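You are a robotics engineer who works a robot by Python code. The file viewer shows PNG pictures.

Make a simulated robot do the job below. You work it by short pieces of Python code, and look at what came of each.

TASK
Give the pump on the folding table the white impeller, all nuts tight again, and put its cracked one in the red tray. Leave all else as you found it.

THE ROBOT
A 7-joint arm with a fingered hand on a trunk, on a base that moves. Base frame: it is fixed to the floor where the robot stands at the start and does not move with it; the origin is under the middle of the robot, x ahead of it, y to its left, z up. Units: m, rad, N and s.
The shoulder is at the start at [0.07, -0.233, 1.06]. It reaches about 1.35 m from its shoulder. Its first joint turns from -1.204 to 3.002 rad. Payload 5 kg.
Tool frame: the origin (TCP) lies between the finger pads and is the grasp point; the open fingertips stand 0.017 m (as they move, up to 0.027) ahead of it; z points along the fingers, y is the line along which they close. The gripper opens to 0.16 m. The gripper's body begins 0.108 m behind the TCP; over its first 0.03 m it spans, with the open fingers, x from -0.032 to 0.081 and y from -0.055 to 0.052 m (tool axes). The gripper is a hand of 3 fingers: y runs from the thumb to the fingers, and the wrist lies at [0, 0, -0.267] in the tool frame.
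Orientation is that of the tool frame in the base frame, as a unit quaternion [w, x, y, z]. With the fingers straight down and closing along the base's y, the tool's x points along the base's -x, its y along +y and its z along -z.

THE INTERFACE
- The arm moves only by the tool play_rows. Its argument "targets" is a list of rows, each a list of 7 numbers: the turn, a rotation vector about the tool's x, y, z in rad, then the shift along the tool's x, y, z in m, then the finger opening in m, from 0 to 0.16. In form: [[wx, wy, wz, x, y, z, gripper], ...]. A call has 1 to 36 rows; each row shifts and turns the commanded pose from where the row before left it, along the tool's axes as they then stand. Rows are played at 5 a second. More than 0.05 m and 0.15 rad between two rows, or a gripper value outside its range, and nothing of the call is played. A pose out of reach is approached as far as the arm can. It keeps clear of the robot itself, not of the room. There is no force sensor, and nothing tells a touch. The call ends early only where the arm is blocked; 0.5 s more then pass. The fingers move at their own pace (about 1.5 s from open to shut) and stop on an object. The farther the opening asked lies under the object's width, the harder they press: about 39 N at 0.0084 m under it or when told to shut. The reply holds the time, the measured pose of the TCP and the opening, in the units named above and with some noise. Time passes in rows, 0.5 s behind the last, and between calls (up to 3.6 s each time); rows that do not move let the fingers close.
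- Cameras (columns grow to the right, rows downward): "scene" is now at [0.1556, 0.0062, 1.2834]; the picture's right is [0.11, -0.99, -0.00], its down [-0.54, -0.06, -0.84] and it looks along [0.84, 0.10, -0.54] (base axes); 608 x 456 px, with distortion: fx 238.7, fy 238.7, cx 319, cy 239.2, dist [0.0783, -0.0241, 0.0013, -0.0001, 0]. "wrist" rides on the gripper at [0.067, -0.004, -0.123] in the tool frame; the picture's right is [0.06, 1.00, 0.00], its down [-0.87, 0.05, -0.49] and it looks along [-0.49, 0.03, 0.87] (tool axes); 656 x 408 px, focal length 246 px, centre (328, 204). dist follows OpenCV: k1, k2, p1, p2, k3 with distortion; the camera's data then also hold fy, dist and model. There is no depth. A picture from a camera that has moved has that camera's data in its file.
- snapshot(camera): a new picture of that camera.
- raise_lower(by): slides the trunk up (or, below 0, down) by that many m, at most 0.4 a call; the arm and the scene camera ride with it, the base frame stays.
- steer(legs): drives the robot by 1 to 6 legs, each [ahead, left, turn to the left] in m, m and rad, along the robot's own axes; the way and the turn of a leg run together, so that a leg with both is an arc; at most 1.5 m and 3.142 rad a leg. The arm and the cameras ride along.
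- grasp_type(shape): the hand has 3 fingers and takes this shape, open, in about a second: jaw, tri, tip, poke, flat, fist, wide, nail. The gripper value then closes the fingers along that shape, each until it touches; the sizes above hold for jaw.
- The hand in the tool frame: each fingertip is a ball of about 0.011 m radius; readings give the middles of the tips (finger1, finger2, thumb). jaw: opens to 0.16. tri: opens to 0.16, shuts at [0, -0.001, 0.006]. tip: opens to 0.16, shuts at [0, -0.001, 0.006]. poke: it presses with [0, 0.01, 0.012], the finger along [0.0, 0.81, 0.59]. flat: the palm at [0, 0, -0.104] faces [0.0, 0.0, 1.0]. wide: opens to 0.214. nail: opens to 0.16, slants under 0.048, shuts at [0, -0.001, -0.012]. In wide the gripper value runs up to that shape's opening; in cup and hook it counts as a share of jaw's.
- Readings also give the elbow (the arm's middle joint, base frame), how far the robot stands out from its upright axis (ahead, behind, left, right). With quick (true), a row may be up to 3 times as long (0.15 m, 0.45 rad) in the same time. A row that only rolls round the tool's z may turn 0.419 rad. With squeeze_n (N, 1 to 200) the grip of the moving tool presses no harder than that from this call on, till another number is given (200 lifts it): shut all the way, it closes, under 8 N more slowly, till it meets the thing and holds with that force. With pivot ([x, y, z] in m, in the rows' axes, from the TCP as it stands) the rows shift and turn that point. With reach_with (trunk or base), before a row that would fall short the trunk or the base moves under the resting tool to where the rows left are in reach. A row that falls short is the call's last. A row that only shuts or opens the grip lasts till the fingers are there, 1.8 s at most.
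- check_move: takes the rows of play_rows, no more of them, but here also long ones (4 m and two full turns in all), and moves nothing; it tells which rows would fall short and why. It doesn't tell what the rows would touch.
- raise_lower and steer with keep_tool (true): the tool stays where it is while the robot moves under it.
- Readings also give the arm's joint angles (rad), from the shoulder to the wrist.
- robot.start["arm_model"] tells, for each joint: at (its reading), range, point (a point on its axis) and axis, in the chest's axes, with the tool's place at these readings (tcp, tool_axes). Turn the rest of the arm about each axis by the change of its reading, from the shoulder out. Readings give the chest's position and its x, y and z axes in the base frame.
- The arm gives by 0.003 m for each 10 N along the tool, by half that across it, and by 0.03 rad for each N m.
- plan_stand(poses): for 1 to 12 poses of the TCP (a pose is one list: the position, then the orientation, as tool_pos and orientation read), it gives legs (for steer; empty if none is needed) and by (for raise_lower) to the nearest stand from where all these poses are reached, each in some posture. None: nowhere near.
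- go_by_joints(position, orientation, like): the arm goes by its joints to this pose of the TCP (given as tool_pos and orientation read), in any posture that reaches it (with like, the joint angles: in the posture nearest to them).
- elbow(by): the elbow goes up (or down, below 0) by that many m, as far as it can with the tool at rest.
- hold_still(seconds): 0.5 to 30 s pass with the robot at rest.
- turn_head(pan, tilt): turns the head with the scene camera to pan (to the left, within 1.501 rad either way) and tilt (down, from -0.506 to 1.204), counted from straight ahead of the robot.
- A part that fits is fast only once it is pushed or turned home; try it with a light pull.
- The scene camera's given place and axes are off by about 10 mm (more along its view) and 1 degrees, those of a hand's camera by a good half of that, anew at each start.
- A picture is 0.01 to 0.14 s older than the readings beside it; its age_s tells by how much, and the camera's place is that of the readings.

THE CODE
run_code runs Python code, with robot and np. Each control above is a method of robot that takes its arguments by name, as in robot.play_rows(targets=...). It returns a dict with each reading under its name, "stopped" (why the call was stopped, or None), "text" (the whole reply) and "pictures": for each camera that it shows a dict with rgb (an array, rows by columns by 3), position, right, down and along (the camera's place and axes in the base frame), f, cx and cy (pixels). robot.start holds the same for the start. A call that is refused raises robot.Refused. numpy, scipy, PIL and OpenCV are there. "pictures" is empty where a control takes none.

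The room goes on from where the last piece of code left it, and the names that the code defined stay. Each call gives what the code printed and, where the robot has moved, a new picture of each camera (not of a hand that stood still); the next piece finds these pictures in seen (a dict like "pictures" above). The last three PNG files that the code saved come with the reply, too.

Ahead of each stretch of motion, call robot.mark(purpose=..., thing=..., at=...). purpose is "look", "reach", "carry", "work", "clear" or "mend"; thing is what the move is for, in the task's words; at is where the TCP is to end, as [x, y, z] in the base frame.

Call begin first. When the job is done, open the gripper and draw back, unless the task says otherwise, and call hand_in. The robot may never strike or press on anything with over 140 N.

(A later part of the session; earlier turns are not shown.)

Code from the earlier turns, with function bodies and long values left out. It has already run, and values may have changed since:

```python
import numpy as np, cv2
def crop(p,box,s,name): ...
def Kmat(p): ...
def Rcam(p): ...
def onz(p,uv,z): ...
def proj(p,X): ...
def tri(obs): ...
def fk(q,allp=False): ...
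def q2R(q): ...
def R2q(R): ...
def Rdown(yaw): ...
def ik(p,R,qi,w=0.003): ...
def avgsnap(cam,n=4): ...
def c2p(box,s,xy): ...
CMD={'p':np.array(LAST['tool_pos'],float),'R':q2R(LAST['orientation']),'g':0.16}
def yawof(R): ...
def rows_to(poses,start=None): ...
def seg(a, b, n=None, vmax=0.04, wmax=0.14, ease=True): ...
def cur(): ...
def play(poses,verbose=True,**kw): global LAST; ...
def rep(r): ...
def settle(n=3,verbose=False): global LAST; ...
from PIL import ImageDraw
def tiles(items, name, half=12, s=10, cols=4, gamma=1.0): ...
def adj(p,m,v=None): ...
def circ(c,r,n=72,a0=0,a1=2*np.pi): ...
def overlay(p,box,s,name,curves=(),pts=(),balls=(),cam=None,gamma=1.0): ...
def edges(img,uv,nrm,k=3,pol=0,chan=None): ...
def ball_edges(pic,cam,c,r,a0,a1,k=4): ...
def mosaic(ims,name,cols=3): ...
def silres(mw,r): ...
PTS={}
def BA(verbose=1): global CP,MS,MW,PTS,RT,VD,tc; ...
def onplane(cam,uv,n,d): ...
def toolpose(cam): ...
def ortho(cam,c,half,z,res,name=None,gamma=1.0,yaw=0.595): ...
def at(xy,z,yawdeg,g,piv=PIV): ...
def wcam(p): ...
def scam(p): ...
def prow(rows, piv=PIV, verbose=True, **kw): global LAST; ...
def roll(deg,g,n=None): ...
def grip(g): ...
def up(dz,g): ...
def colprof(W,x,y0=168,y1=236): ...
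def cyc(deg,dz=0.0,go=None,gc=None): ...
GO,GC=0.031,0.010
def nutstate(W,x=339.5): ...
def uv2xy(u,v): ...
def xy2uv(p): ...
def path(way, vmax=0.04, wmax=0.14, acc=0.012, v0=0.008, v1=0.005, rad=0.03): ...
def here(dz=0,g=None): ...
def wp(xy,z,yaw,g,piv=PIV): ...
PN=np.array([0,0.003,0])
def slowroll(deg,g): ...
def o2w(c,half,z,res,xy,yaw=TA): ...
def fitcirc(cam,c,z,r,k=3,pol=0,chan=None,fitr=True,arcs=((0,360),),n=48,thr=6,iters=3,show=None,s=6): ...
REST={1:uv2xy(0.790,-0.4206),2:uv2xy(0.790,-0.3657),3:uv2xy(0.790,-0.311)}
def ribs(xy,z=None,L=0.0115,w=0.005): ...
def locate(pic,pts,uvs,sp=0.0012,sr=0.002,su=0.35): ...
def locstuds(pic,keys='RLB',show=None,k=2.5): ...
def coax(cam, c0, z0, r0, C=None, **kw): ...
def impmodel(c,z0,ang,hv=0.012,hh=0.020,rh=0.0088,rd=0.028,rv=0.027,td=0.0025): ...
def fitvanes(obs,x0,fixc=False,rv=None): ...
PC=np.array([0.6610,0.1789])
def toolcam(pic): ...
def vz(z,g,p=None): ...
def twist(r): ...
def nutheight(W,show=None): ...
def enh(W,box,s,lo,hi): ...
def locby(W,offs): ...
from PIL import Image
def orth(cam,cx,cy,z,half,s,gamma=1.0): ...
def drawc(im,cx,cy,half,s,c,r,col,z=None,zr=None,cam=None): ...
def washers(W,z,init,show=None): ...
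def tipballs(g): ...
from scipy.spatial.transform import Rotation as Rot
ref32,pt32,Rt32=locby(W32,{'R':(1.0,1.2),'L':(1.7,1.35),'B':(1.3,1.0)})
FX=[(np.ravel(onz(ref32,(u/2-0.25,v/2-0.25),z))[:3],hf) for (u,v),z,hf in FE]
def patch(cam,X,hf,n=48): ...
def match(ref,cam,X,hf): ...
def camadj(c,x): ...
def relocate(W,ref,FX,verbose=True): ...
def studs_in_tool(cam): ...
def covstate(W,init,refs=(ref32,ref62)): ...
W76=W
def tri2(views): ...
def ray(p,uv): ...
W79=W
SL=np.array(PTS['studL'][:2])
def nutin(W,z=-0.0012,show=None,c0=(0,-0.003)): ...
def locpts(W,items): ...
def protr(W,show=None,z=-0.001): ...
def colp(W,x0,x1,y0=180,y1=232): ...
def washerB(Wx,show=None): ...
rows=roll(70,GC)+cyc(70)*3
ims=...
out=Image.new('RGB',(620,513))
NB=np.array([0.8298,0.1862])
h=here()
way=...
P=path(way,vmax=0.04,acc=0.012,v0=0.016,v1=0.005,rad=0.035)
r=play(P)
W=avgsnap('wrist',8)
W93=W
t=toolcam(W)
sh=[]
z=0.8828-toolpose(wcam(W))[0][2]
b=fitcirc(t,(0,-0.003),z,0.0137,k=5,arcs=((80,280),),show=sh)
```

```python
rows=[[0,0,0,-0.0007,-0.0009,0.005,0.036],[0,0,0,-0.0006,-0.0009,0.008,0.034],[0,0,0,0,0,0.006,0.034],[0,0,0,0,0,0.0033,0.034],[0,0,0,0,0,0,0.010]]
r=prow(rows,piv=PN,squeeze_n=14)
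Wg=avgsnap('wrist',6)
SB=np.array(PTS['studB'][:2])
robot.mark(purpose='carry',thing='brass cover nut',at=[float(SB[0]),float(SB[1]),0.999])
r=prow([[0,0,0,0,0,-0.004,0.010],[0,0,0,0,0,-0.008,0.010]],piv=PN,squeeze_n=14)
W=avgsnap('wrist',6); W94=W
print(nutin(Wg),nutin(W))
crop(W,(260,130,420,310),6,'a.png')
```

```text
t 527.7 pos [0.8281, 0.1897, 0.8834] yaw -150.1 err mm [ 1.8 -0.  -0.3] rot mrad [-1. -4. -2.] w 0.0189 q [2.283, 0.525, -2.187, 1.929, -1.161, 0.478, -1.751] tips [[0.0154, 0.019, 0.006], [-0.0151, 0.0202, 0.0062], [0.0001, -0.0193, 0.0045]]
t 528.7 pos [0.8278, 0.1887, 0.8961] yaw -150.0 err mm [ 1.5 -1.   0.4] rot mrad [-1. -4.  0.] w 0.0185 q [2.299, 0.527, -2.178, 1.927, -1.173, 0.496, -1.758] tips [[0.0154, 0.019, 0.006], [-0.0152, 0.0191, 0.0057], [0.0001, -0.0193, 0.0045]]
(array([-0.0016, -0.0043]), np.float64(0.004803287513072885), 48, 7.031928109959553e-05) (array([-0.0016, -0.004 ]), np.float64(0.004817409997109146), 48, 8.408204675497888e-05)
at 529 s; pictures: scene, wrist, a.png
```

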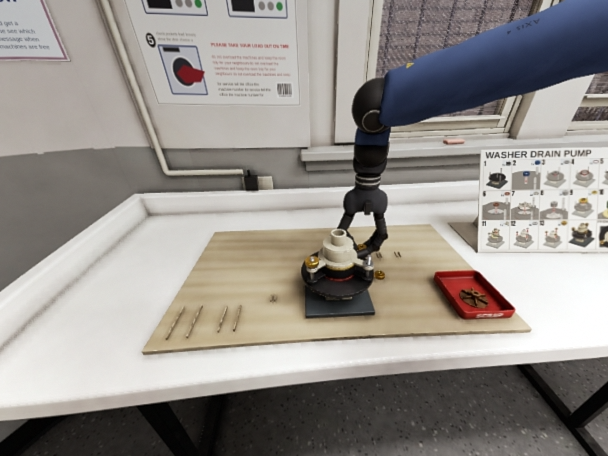

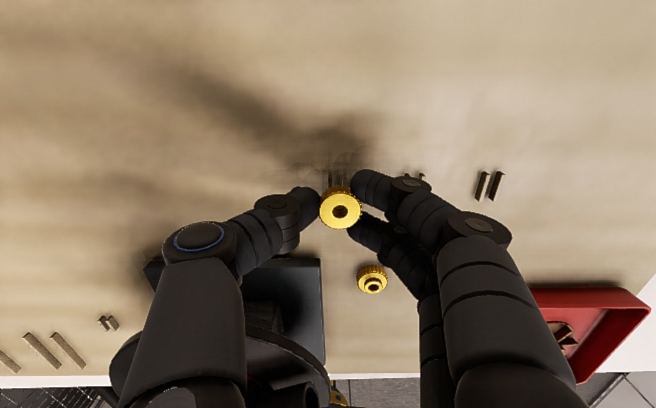

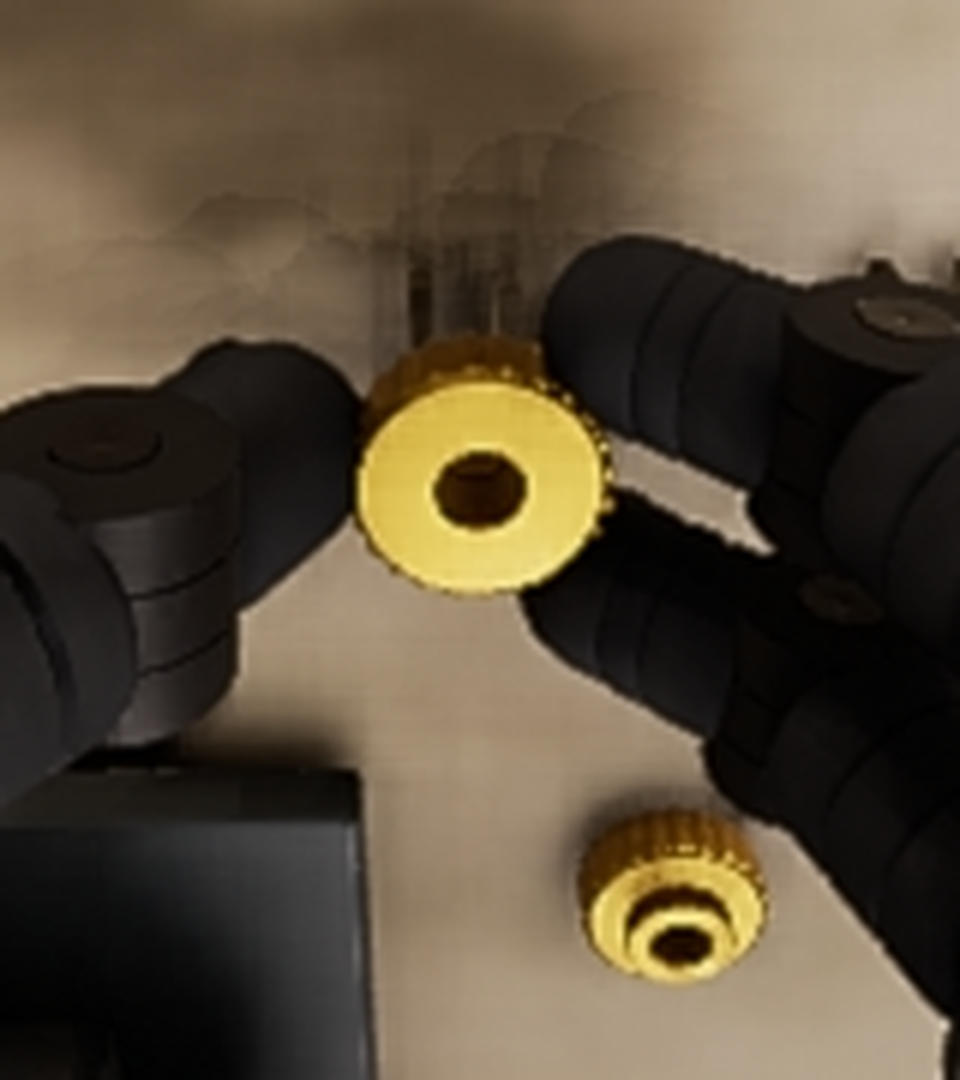

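```python
h=here()
way=[(h[0],210,0.010),(np.r_[h[0][:2]+0.1*(SB-h[0][:2]),1.0],228,0.010),(np.r_[h[0][:2]+0.45*(SB-h[0][:2]),1.05],244,0.010),wp(SB,1.05,258,0.010,PN),wp(SB,1.023,260,0.010,PN)]
P=path(way,vmax=0.036,acc=0.010,v0=0.010,v1=0.004,rad=0.035)
print(np.array([p[0] for p in P]))
r=play(P,squeeze_n=14)
W=avgsnap('wrist',8); W95=W
c=wcam(W)
overlay(W,(290,150,390,240),11,'a.png',curves=[circ(np.r_[SB,0.9996],0.003),circ(np.r_[SB,0.980],0.0113),circ(np.r_[SB,0.980],0.004)],cam=c,gamma=0.8)
tiles([(W,proj(c,PTS['stud'+k])[0],k) for k in 'RL'],'b.png',half=12,s=11)
print(nutin(W))
```

```text
[[0.8253 0.19   0.9049]
 [0.8234 0.1905 0.9232]
 [0.8206 0.1913 0.9507]
 [0.8166 0.1923 0.9836]
 [0.8049 0.1955 1.0135]
 [0.7874 0.2003 1.0365]
 [0.7629 0.2069 1.0492]
 [0.7329 0.2149 1.0497]
 [0.7157 0.2195 1.0396]
 [0.7153 0.2195 1.0267]
 [0.7153 0.2195 1.023 ]]
t 531.1 pos [0.7161, 0.221, 1.023] yaw -100.1 err mm [0.8 1.5 0. ] rot mrad [-0. -3. -2.] w 0.0186 q [2.498, 0.422, -2.101, 1.977, -1.152, 0.717, -2.459] tips [[0.0154, 0.019, 0.006], [-0.0152, 0.0191, 0.0057], [0.0001, -0.0193, 0.0045]]
(array([-0.0016, -0.0041]), np.float64(0.004724176147655613), 48, 0.0001226087500075558)
at 531 s; pictures: scene, wrist, a.png, b.png
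```

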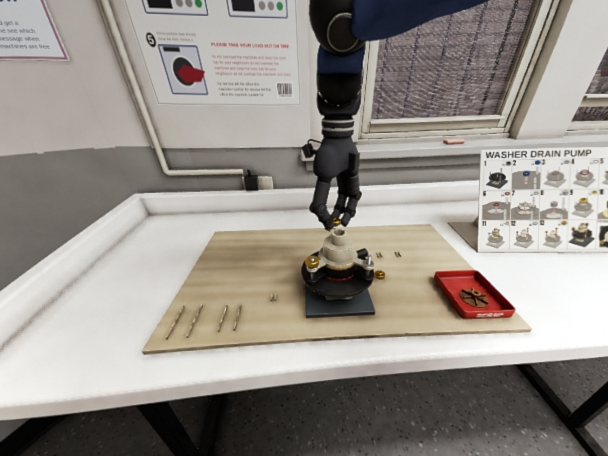

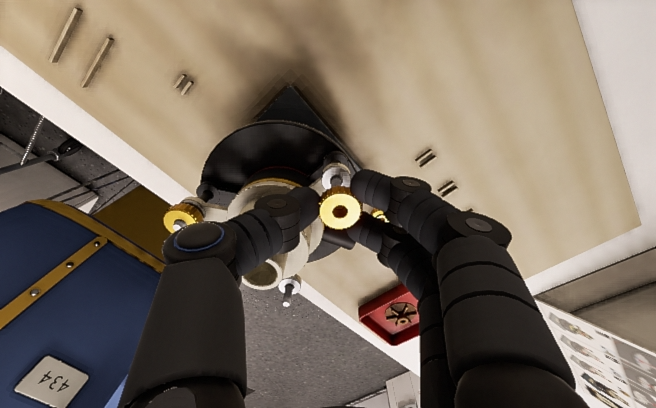

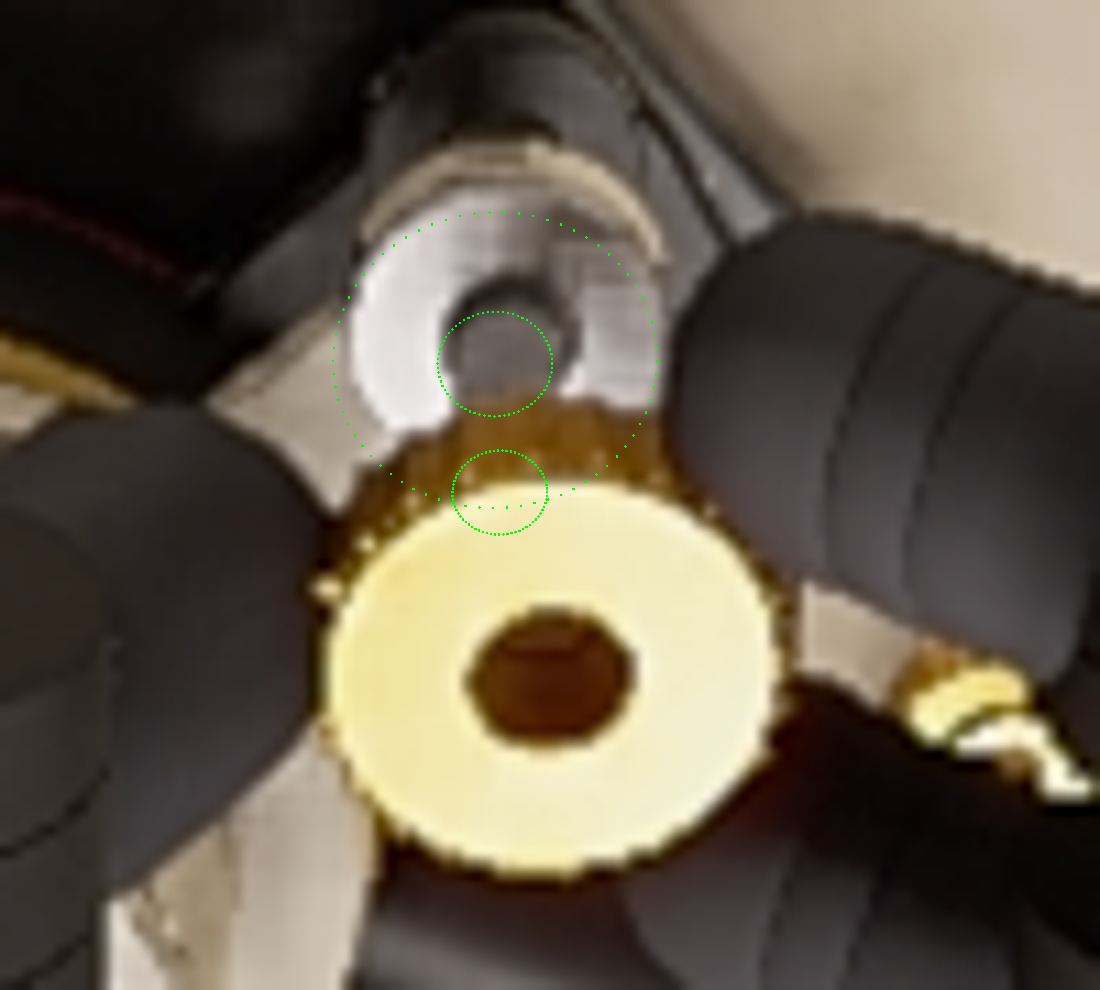

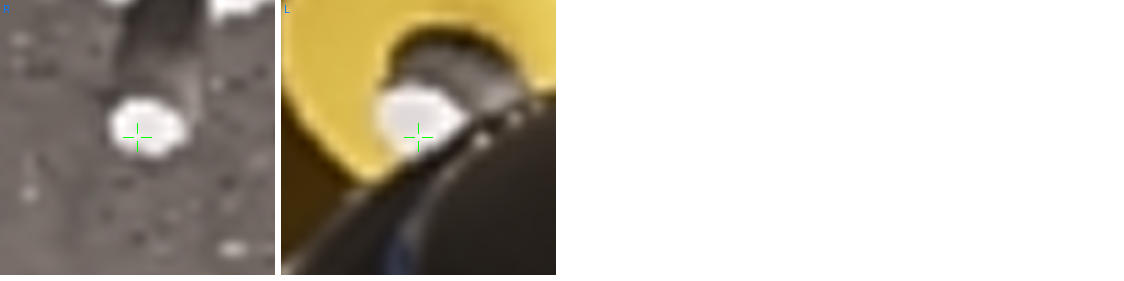

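```python
cam,pt,Rt=locpts(W95,[(PTS['studR'],(1.0,-0.9)),(PTS['studL'],(0.3,-1.3)),(np.r_[SB,0.979],(1.35,-1.0))])
print('stud tip in tool',Rt.T@(np.r_[SB,0.9996]-pt))
t=toolcam(W95); sh=[]
for z in (-0.0012,0.001,0.002): print(z,fitcirc(t,(-0.001,-0.004),z,0.0125,k=2,show=sh))
print(fitcirc(t,(-0.001,-0.003),-0.0075,0.014,k=2,fitr=False,arcs=((-25,50),),show=sh))
t93=toolcam(W93); print(fitcirc(t93,(-0.0017,-0.0012),-0.0234,0.0125,k=2))
```

```text
adj [-1.  -0.9 -0.3 -0.9  0.6  0.6] res [[-0.2, 0.2], [0.3, 0.1], [-0.1, -0.2]] tcp [0.7159 0.219  1.0218]
stud tip in tool [0.0004 0.0023 0.0222]
-0.0012 (array([-0.0018, -0.0041]), np.float64(0.012829699041584064), 48, 0.00012571853620502345)
0.001 (array([-0.0004, -0.0039]), np.float64(0.012612122212482724), 48, 0.00012492445064597475)
0.002 (array([ 0.0002, -0.0039]), np.float64(0.01251670302302562), 48, 0.00012034370842588498)
(array([-0.0007, -0.0042]), 0.014, 9, 0.00010471940785717823)
(array([-0.0018, -0.0012]), np.float64(0.012565795921109795), 48, 7.38215343483433e-05)
at 531 s; pictures: none, as the robot has not moved
```

```python
rows=[[0,0,0,0.0003,-0.0008,0.002,0.010],[0,0,0,0.0001,-0.0007,0.002,0.010],[0,0,0,0,0,0.002,0.010],[0,0,0,0,0,0.002,0.010],[0,0,0,0,0,0.002,0.010],[0,0,0,0,0,0.002,0.010]]
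r=prow(rows,piv=PN,squeeze_n=14)
W=avgsnap('wrist',8); W96=W
c=wcam(W)
overlay(W,(290,160,390,250),11,'a.png',curves=[circ(np.r_[SB,0.9996],0.003),circ(np.r_[SB,0.979],0.0113)],cam=c,gamma=0.8)
print(fitcirc(toolcam(W),(-0.001,-0.004),0.0015,0.0125,k=2))
```

```text
t 532.7 pos [0.7154, 0.221, 1.0097] yaw -100.1 err mm [ 1.5  0.8 -1.3] rot mrad [-0. -3. -2.] w 0.0186 q [2.48, 0.426, -2.098, 1.993, -1.143, 0.695, -2.442] tips [[0.0154, 0.019, 0.006], [-0.0152, 0.0191, 0.0057], [0.0001, -0.0193, 0.0045]]
(array([-0.0002, -0.0039]), np.float64(0.012551979077517532), 48, 9.649747988402582e-05)
at 533 s; pictures: scene, wrist, a.png
```

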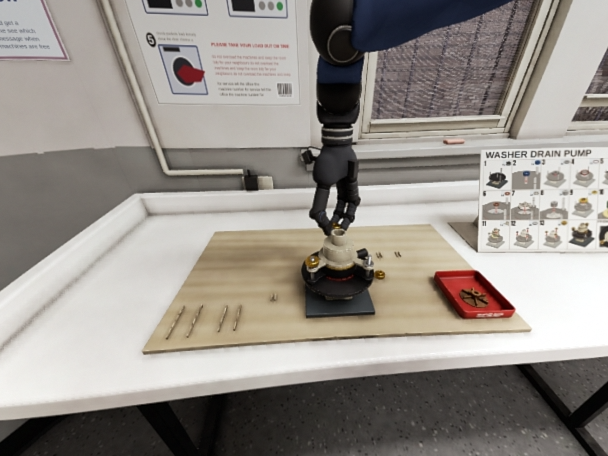

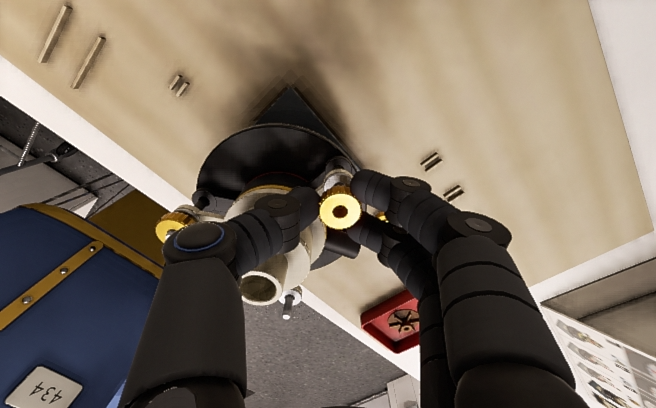

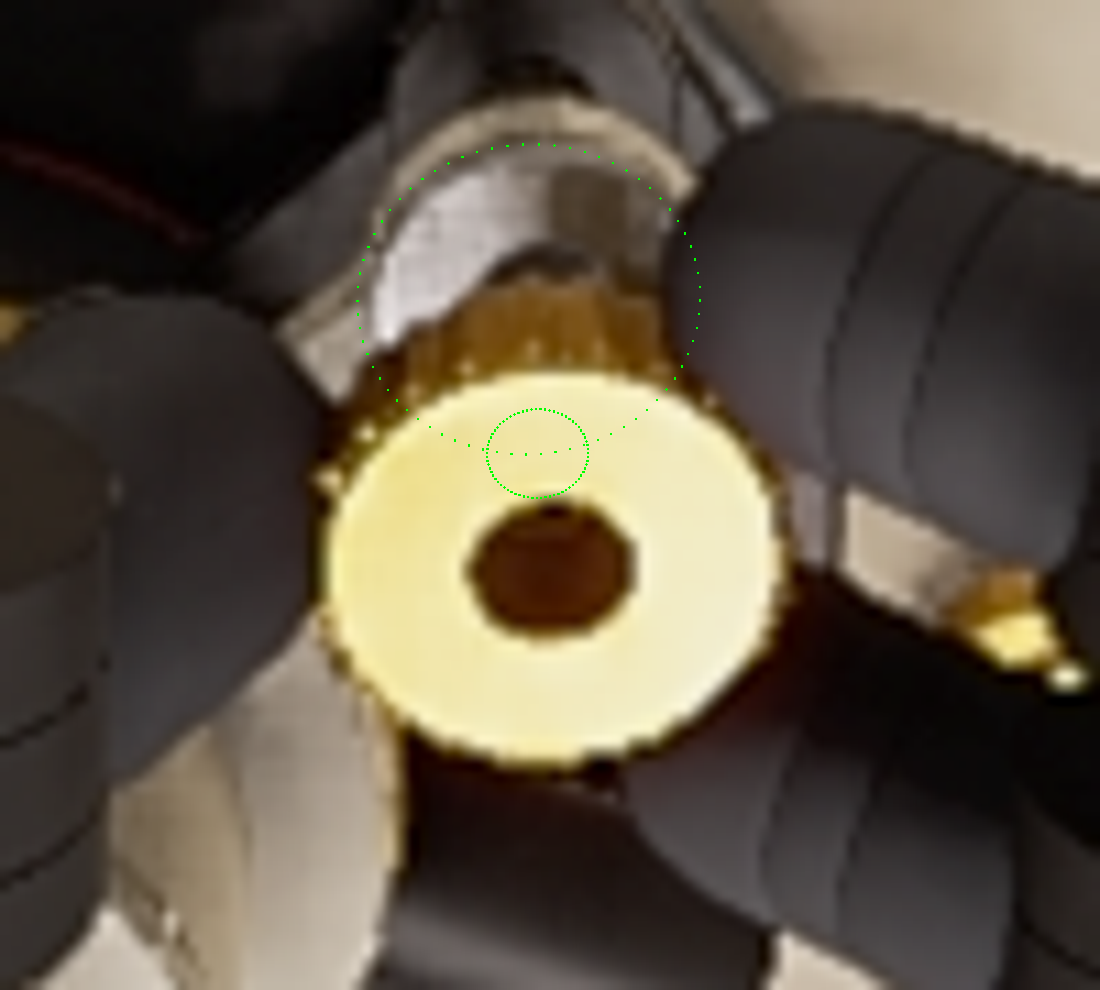

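```python
rows=[[0,0,0,0,0,d,0.010] for d in (0.002,0.003,0.003,0.003,0.002)]
r=prow(rows,piv=PN,squeeze_n=14)
W=avgsnap('wrist',8); W97=W
c=wcam(W)
overlay(W,(290,160,390,250),11,'a.png',curves=[circ(np.r_[SB,0.9996],0.003),circ(np.r_[SB,0.979],0.0113)],cam=c,gamma=0.8)
print(fitcirc(toolcam(W),(-0.001,-0.004),0.0015,0.0125,k=2),toolpose(c)[0],CMD['p'])
```

```text
t 534.2 pos [0.7137, 0.2206, 0.998] yaw -100.1 err mm [-0.2  0.4 -0. ] rot mrad [-0. -3. -2.] w 0.0183 q [2.464, 0.426, -2.1, 2.002, -1.134, 0.674, -2.431] tips [[0.0154, 0.019, 0.006], [-0.0145, 0.0198, 0.0056], [0.0001, -0.0193, 0.0045]]
(array([-0.0002, -0.0038]), np.float64(0.012557053884683441), 48, 7.884861815501097e-05) [0.7159 0.2199 0.9964] [0.7139 0.2202 0.998 ]
at 534 s; pictures: scene, wrist, a.png
```

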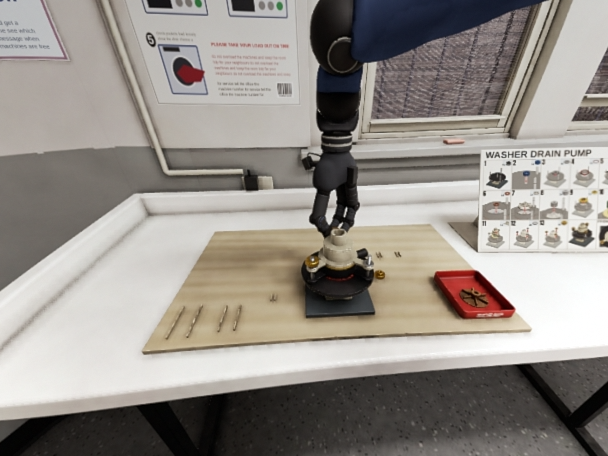

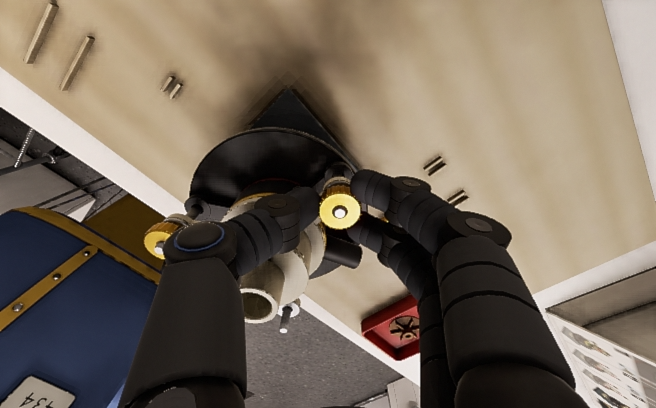

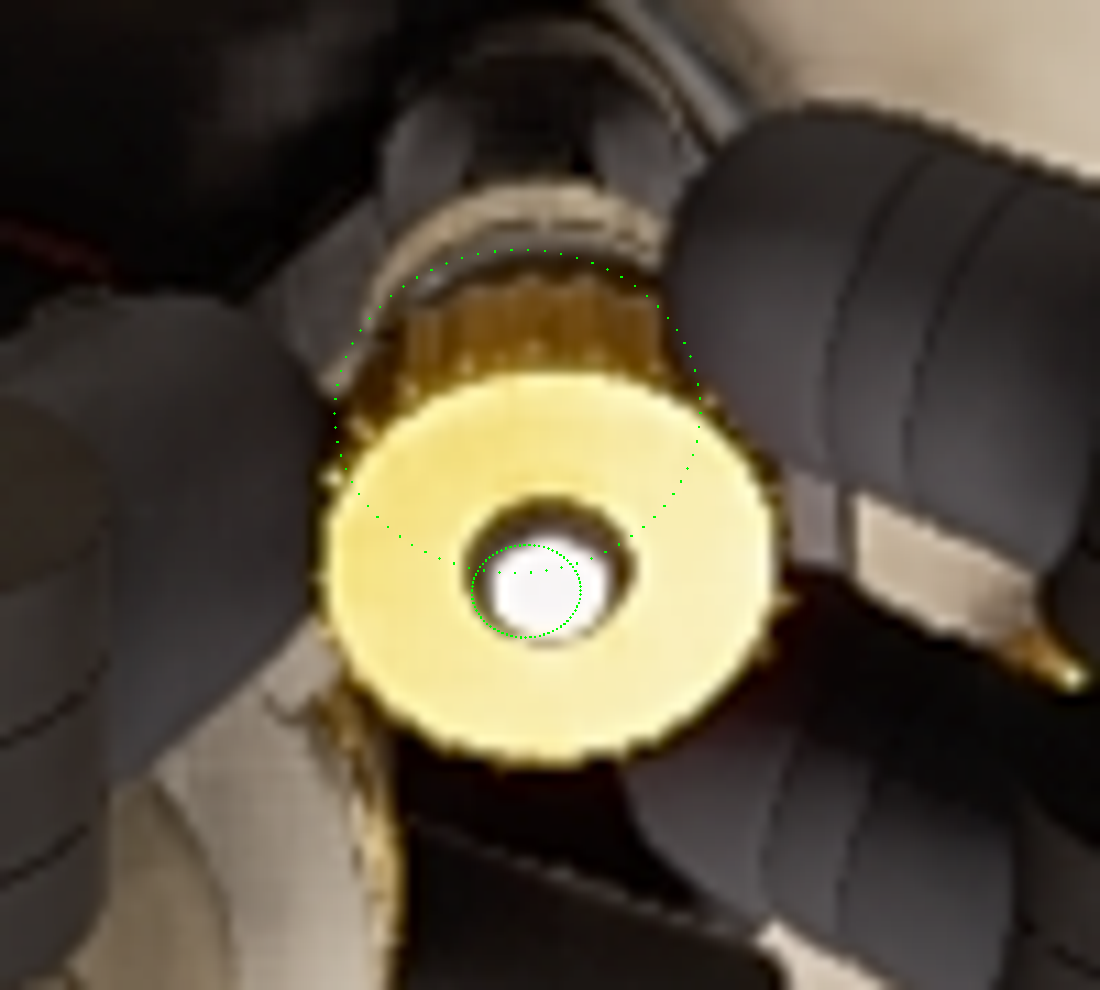

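```python
robot.mark(purpose='work',thing='brass cover nut',at=[float(SB[0]),float(SB[1]),0.996])
rows=[[0,0,0,0,0,0.0012,GC]]+roll(-70,GC)+cyc(-70)*3
r=prow(rows,piv=PN,squeeze_n=18); print(twist(r))
W=avgsnap('wrist',8); W98=W
def nutcrops(names,name):
    out=Image.new('RGB',(310*len(names),513))
    for i,n in enumerate(names):
        im=Image.fromarray(np.asarray(globals()[n]['rgb']).astype(np.uint8)[178:235,322:356]).resize((34*9,57*9),Image.BICUBIC); ImageDraw.Draw(im).text((2,2),n,fill=(0,255,0)); out.paste(im,(310*i,0))
    out.save(name)
nutcrops(['W97','W98','W23'],'a.png')
```

```text
t 545.8 pos [0.7178, 0.2219, 0.9961] yaw -170.4 err mm [ 1.5 -0.7 -0.7] rot mrad [ 0. -2. -6.] w 0.0191 q [2.386, 0.454, -1.995, 1.984, -1.251, 0.639, -1.236] tips [[0.0154, 0.019, 0.006], [-0.0148, 0.0186, 0.0056], [0.0001, -0.0193, 0.0045]]
(np.float64(-6.4), np.float64(-6.3))
at 546 s; pictures: scene, wrist, a.png
```

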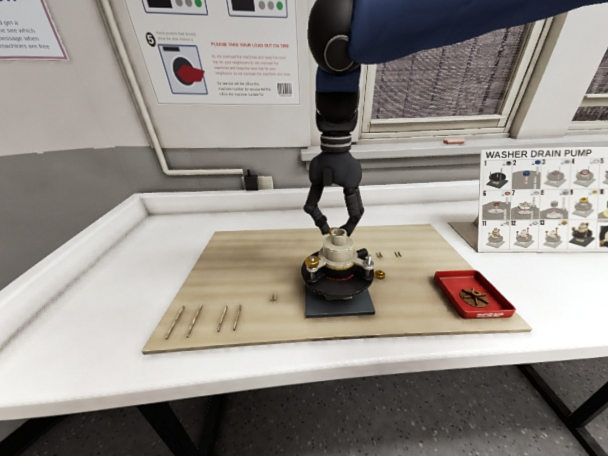

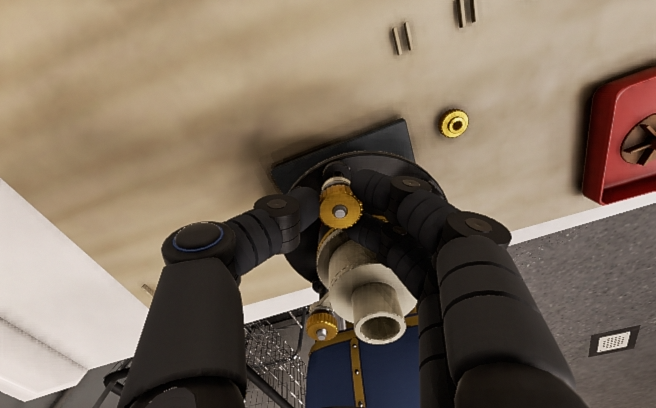

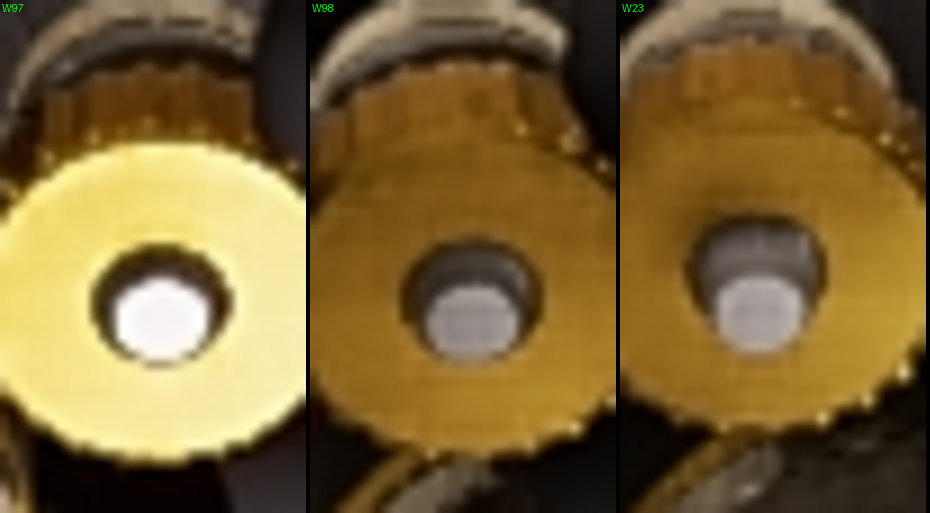

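```python
r=prow(cyc(-70)*4,piv=PN,squeeze_n=18); print(twist(r))
r=prow(cyc(-70,-0.001)+cyc(-70)*3,piv=PN,squeeze_n=18); print(twist(r))
W=avgsnap('wrist',8); W99=W
nutcrops(['W98','W99','W23'],'a.png')
```

```text
t 560.5 pos [0.7179, 0.2219, 0.9958] yaw -170.1 err mm [ 1.6 -0.7 -1. ] rot mrad [-2. -0. -2.] w 0.0215 q [2.384, 0.454, -1.995, 1.984, -1.253, 0.641, -1.241] tips [[0.0154, 0.019, 0.006], [-0.0148, 0.0186, 0.0056], [-0.0003, -0.0194, 0.0032]]
(np.float64(-2.3), np.float64(-1.2))
t 574.9 pos [0.7189, 0.2226, 0.9939] yaw -170.0 err mm [ 2.6 -0.  -1.9] rot mrad [-7. -7. -0.] w 0.0166 q [2.388, 0.449, -2.004, 1.981, -1.251, 0.641, -1.248] tips [[0.0151, 0.0157, 0.0056], [-0.0148, 0.0206, 0.007], [-0.0001, -0.0187, 0.0037]]
(np.float64(-0.3), np.float64(1.7))
at 575 s; pictures: scene, wrist, a.png
```

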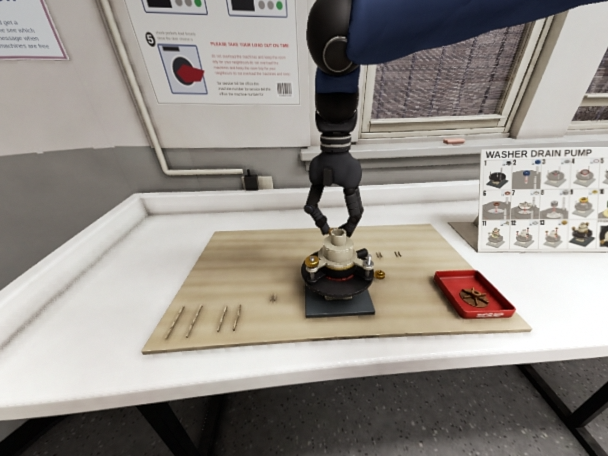

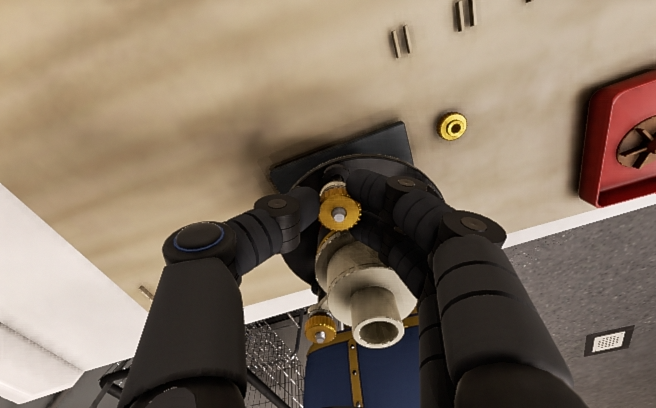

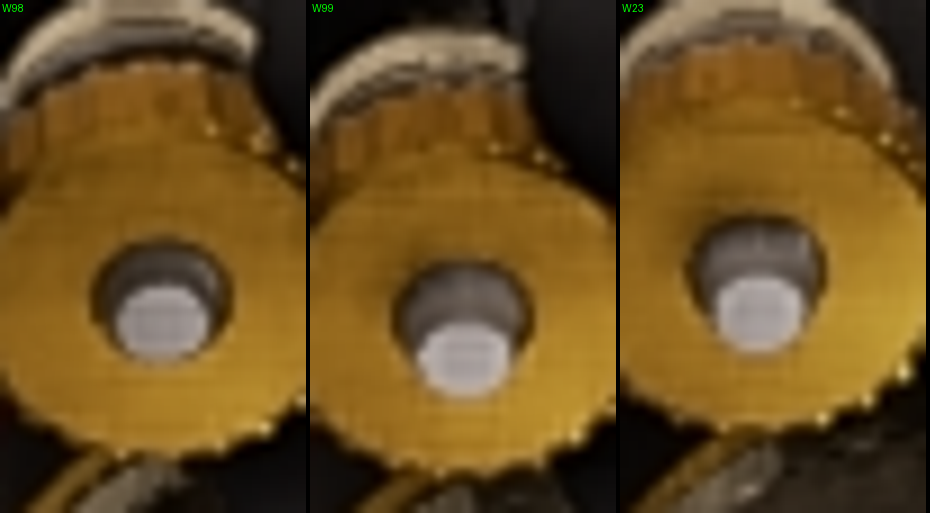

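```python
c94=wcam(W94); c99=wcam(W99); c79=wcam(W79)
uv94=(260+681/6-0.5,130+946/6-0.5); uv79=(130+930/7-0.5,427/7-0.5)
X=tri2([(c94,uv94),(c79,uv79)]); print(X,xy2uv(X[:2]),proj(c94,X)-uv94,proj(c79,X)-uv79)
NF=X[:2].copy()
print(robot.start['arm_model'])
# dish rim and outlet pipe
cam=relocate(W76,ref32,FX)
overlay(W76,(220,40,440,240),5,'a.png',curves=[circ(np.r_[PC,0.935],0.085)],cam=cam,gamma=0.6)
overlay(W79,(170,30,400,230),5,'b.png',curves=[circ(np.r_[PC,0.935],0.085)],cam=c79,gamma=0.6)
overlay(W94,(80,230,420,408),4,'c.png',curves=[circ(np.r_[PC,0.935],0.085)],cam=c94,gamma=0.6)
```

```text
[0.7706 0.1087 0.8775] [ 0.6991 -0.3419] [[ 0.7496 -0.1076]] [[0.0576 0.7619]]
{'at': [2.61276, 0.75171, -2.19004, 1.9895, -1.46067, 0.70703, 1.04126], 'range': [[-1.15192, 2.96706], [-0.40143, 2.56563], [-2.56563, 2.56563], [0.03491, 2.51327], [-1.46608, 1.46608], [-2.00713, 2.00713], [-3.00197, 3.00197]], 'point': [[0.0665, -0.1408, 0.0014], [0.0665, -0.2287, 0.0017], [0.1282, -0.3433, 0.1087], [0.3017, -0.5882, 0.3654], [0.5658, -0.2544, 0.3532], [0.619, -0.2859, 0.2821], [0.6193, -0.2863, 0.2271]], 'axis': [[0.0, -1.0, 0.0043], [0.8651, -0.0021, -0.5016], [0.3664, -0.6802, 0.6349], [-0.5057, 0.4272, 0.7495], [0.6523, -0.3792, 0.6562], [0.5056, 0.8628, -0.004], [0.0055, -0.0079, -1.0]], 'slides': [False, False, False, False, False, False, False], 'tcp': [0.6204, -0.288, 0.0154], 'tool_axes': [[-1.0, 0.0004, -0.0055], [0.0005, 1.0, -0.0079], [0.0055, -0.0079, -1.0]]}
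n 14 adj [ 1.2 -0.9 -0.6  1.   2.3 -0.2] rms 0.22
at 575 s; pictures: a.png, b.png, c.png
```

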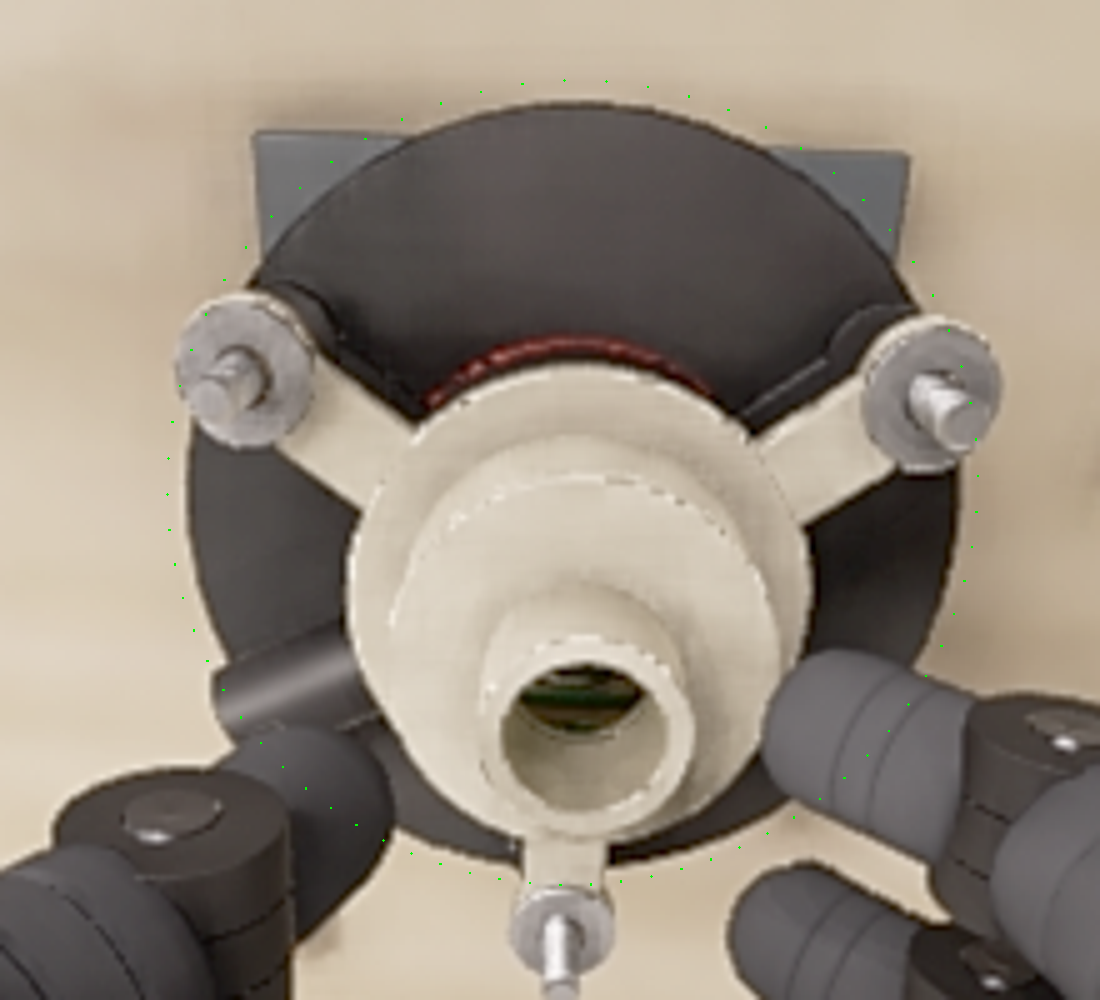

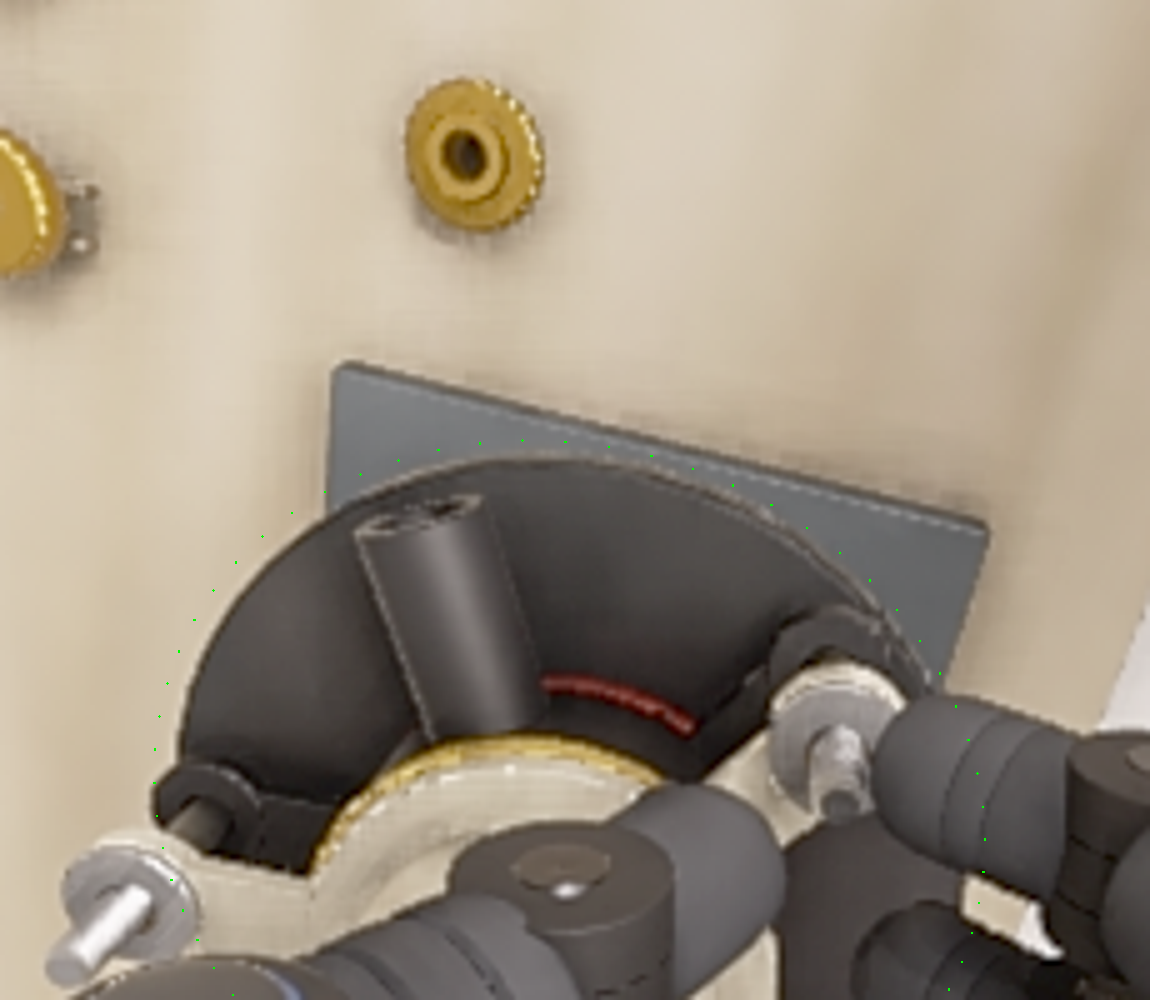

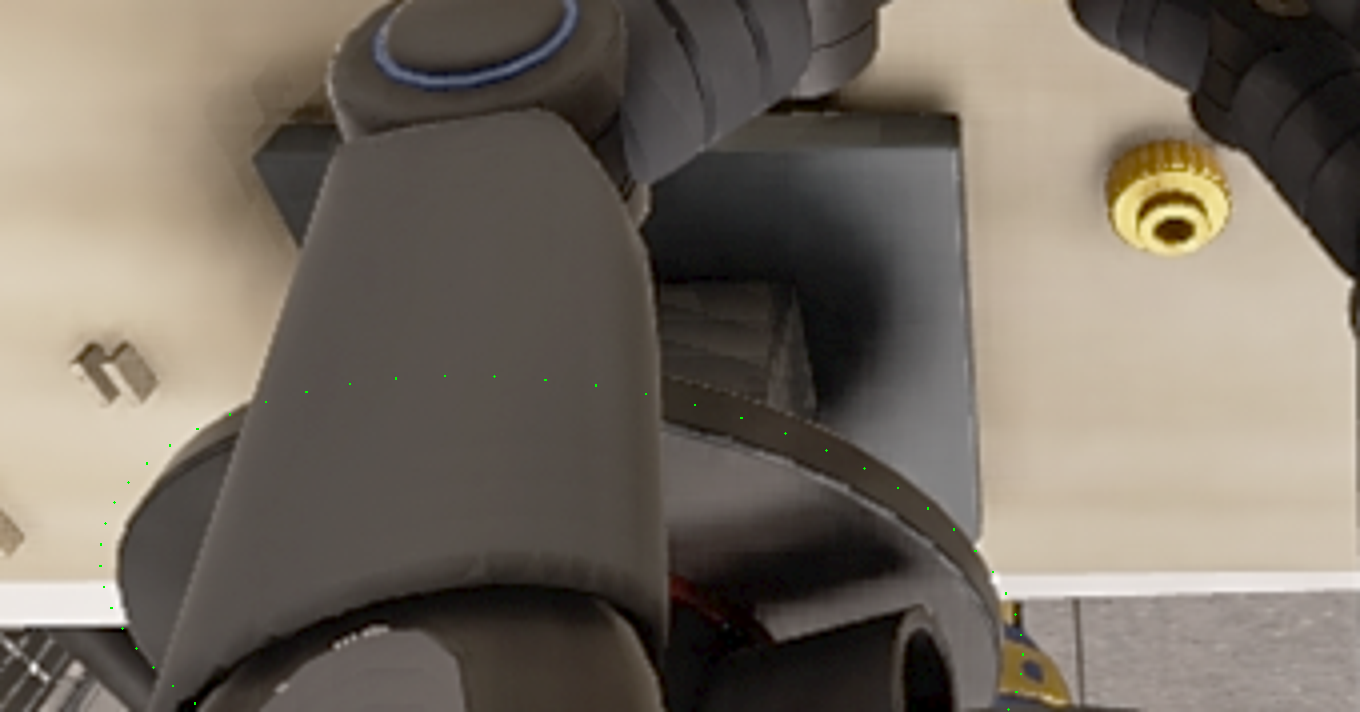

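```python
def Rflat(head,tilt,rollo):
    # fingers point along base heading 'head', tilted 'tilt' from straight down, camera side up, rolled about tool z
    R=Rdown(np.radians(head+180)) if False else None
    h=np.array([np.cos(np.radians(head)),np.sin(np.radians(head)),0]); up_=np.array([0,0,1.]); t=np.radians(tilt)
    z=h*np.sin(t)-up_*np.cos(t); x=h*np.cos(t)+up_*np.sin(t); y=np.cross(z,x)
    return np.c_[x,y,z]@Rot.from_rotvec([0,0,np.radians(rollo)]).as_matrix()
Rf=Rflat(44,78,-18); print(Rf, 'down in tool',Rf.T@np.array([0,0,-1.]))
print(Rflat(44,0,0), at((0,0),0,224,0)[1])
def relrow(pa,Ra,pb,Rb,g):
    return [float(v) for v in np.r_[Rot.from_matrix(Ra.T@Rb).as_rotvec(),Ra.T@(pb-pa),g]]
p0_,R0_,_=cur()
poses=[(p0_+[0,0,0.06],R0_),(np.r_[NF,1.05],at(NF,0,148,0)[1]),(np.r_[NF,0.88],at(NF,0,148,0)[1]),(np.r_[NF,0.90]+[0.03,0,0],at(NF,0,148,0)[1]),(np.r_[REST[2],0.91],Rflat(44,0,-18)),(np.r_[REST[2],0.91],Rflat(44,40,-18)),(np.r_[REST[2],0.882],Rf)]
rows=[];pa,Ra=p0_,R0_
for pb,Rb in poses:
    rows.append(relrow(pa,Ra,pb,Rb,0.03)); pa,Ra=pb,Rb
print(robot.check_move(targets=rows)['text'])
```

```text
[[-0.0724  0.7069  0.7036]
 [ 0.3596 -0.6395  0.6795]
 [ 0.9303  0.3023 -0.2079]] down in tool [-0.9303 -0.3023  0.2079]
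[[ 0.7193  0.6947  0.    ]
 [ 0.6947 -0.7193  0.    ]
 [ 0.      0.     -1.    ]] [[ 0.7193  0.6947  0.    ]
 [ 0.6947 -0.7193  0.    ]
 [ 0.      0.     -1.    ]]
would fall short: row 7 (row 7: joint 4, 7 at its end (1 is at the shoulder); short by 0.005 m and 0.122 rad; another posture of the arm reaches the last pose; with reach_with the robot looks for a place from which the rows are in reach)
fingertips at the last pose, as now bent (base frame): [[0.874, 0.139, 0.9], [0.88, 0.126, 0.873], [0.849, 0.155, 0.875]]
at 575 s; pictures: scene, wrist
```

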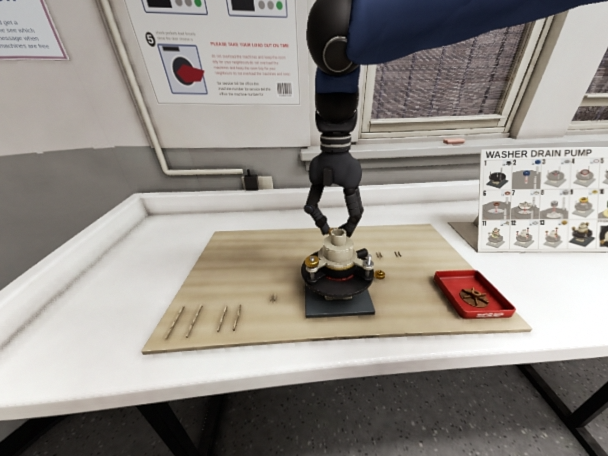

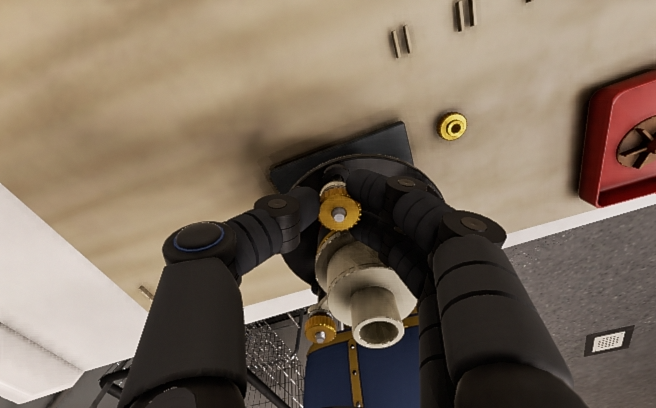

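```python
def chk(P,head,tilt,rollo,dz=0,dxy=(0,0),yaw0=148):
    off=np.r_[dxy,dz]
    poses=[(p0_+[0,0,0.06],R0_),(np.r_[NF,1.05],at(NF,0,yaw0,0)[1]),(np.r_[NF,0.88]+off,at(NF,0,yaw0,0)[1]),(np.r_[P,0.92]+off,Rflat(head,0,rollo)),(np.r_[P,0.92]+off,Rflat(head,40,rollo)),(np.r_[P,0.882]+off,Rflat(head,tilt,rollo))]
    rows=[];pa,Ra=p0_,R0_
    for pb,Rb in poses:
        rows.append(relrow(pa,Ra,pb,Rb,0.03)); pa,Ra=pb,Rb
    return robot.check_move(targets=rows)['text'].split('\n')[0][:150]
for P,nm in ((REST[2],'R2'),(REST[1],'R1')):
  for head in (24,34,44):
    for dz in (0,-0.1,-0.2):
        print(nm,head,dz,chk(P,head,78,-18,dz))
```

```text
R2 24 0 would fall short: row 6 (row 6: joint 3, 4, 5 at its end (1 is at the shoulder); short by 0.01 m and 0.175 rad; another posture of the arm reaches the
R2 24 -0.1 would fall short: row 6 (row 6: joint 3, 5 at its end (1 is at the shoulder); short by 0.016 m and 0.279 rad; another posture of the arm reaches the l
R2 24 -0.2 would fall short: row 6 (row 6: joint 3, 5 at its end (1 is at the shoulder); short by 0.019 m and 0.332 rad; another posture of the arm reaches the l
R2 34 0 would fall short: row 6 (row 6: joint 3, 4 at its end (1 is at the shoulder); short by 0.011 m and 0.209 rad; the last pose is in reach with the trunk
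R2 34 -0.1 would fall short: row 6 (row 6: joint 5 at its end (1 is at the shoulder); short by 0.011 m and 0.192 rad; another posture of the arm reaches the last
R2 34 -0.2 would fall short: row 6 (row 6: the arm can't take that pose from this posture; short by 0.017 m and 0.297 rad; another posture of the arm reaches the
R2 44 0 would fall short: row 6 (row 6: joint 4, 7 at its end (1 is at the shoulder); short by 0.006 m and 0.122 rad; another posture of the arm reaches the l
R2 44 -0.1 would fall short: row 6 (row 6: joint 7 at its end (1 is at the shoulder); short by 0.015 m and 0.262 rad; another posture of the arm reaches the last
R2 44 -0.2 would fall short: row 6 (row 6: joint 3, 7 at its end (1 is at the shoulder); short by 0.021 m and 0.349 rad; another posture of the arm reaches the l
R1 24 0 would fall short: row 6 (row 6: joint 3, 4, 5 at its end (1 is at the shoulder); short by 0.009 m and 0.157 rad; another posture of the arm reaches th
R1 24 -0.1 would fall short: row 6 (row 6: joint 3, 5 at its end (1 is at the shoulder); short by 0.014 m and 0.244 rad; another posture of the arm reaches the l
R1 24 -0.2 would fall short: row 6 (row 6: joint 3, 5 at its end (1 is at the shoulder); short by 0.016 m and 0.297 rad; another posture of the arm reaches the l
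R1 34 0 would fall short: row 6 (row 6: joint 3, 4 at its end (1 is at the shoulder); short by 0.011 m and 0.192 rad; the last pose is in reach with the trunk
R1 34 -0.1 would fall short: row 6 (row 6: the arm can't take that pose from this posture; short by 0.013 m and 0.244 rad; another posture of the arm reaches the
R1 34 -0.2 would fall short: row 6 (row 6: joint 7 at its end (1 is at the shoulder); short by 0.019 m and 0.314 rad; another posture of the arm reaches the last
R1 44 0 would fall short: row 6 (row 6: joint 4, 7 at its end (1 is at the shoulder); short by 0.009 m and 0.157 rad; another posture of the arm reaches the l
R1 44 -0.1 would fall short: row 6 (row 6: joint 7 at its end (1 is at the shoulder); short by 0.018 m and 0.297 rad; another posture of the arm reaches the last
R1 44 -0.2 would fall short: row 6 (row 6: joint 3, 7 at its end (1 is at the shoulder); short by 0.023 m and 0.401 rad; another posture of the arm reaches the l
at 575 s; pictures: scene, wrist
```

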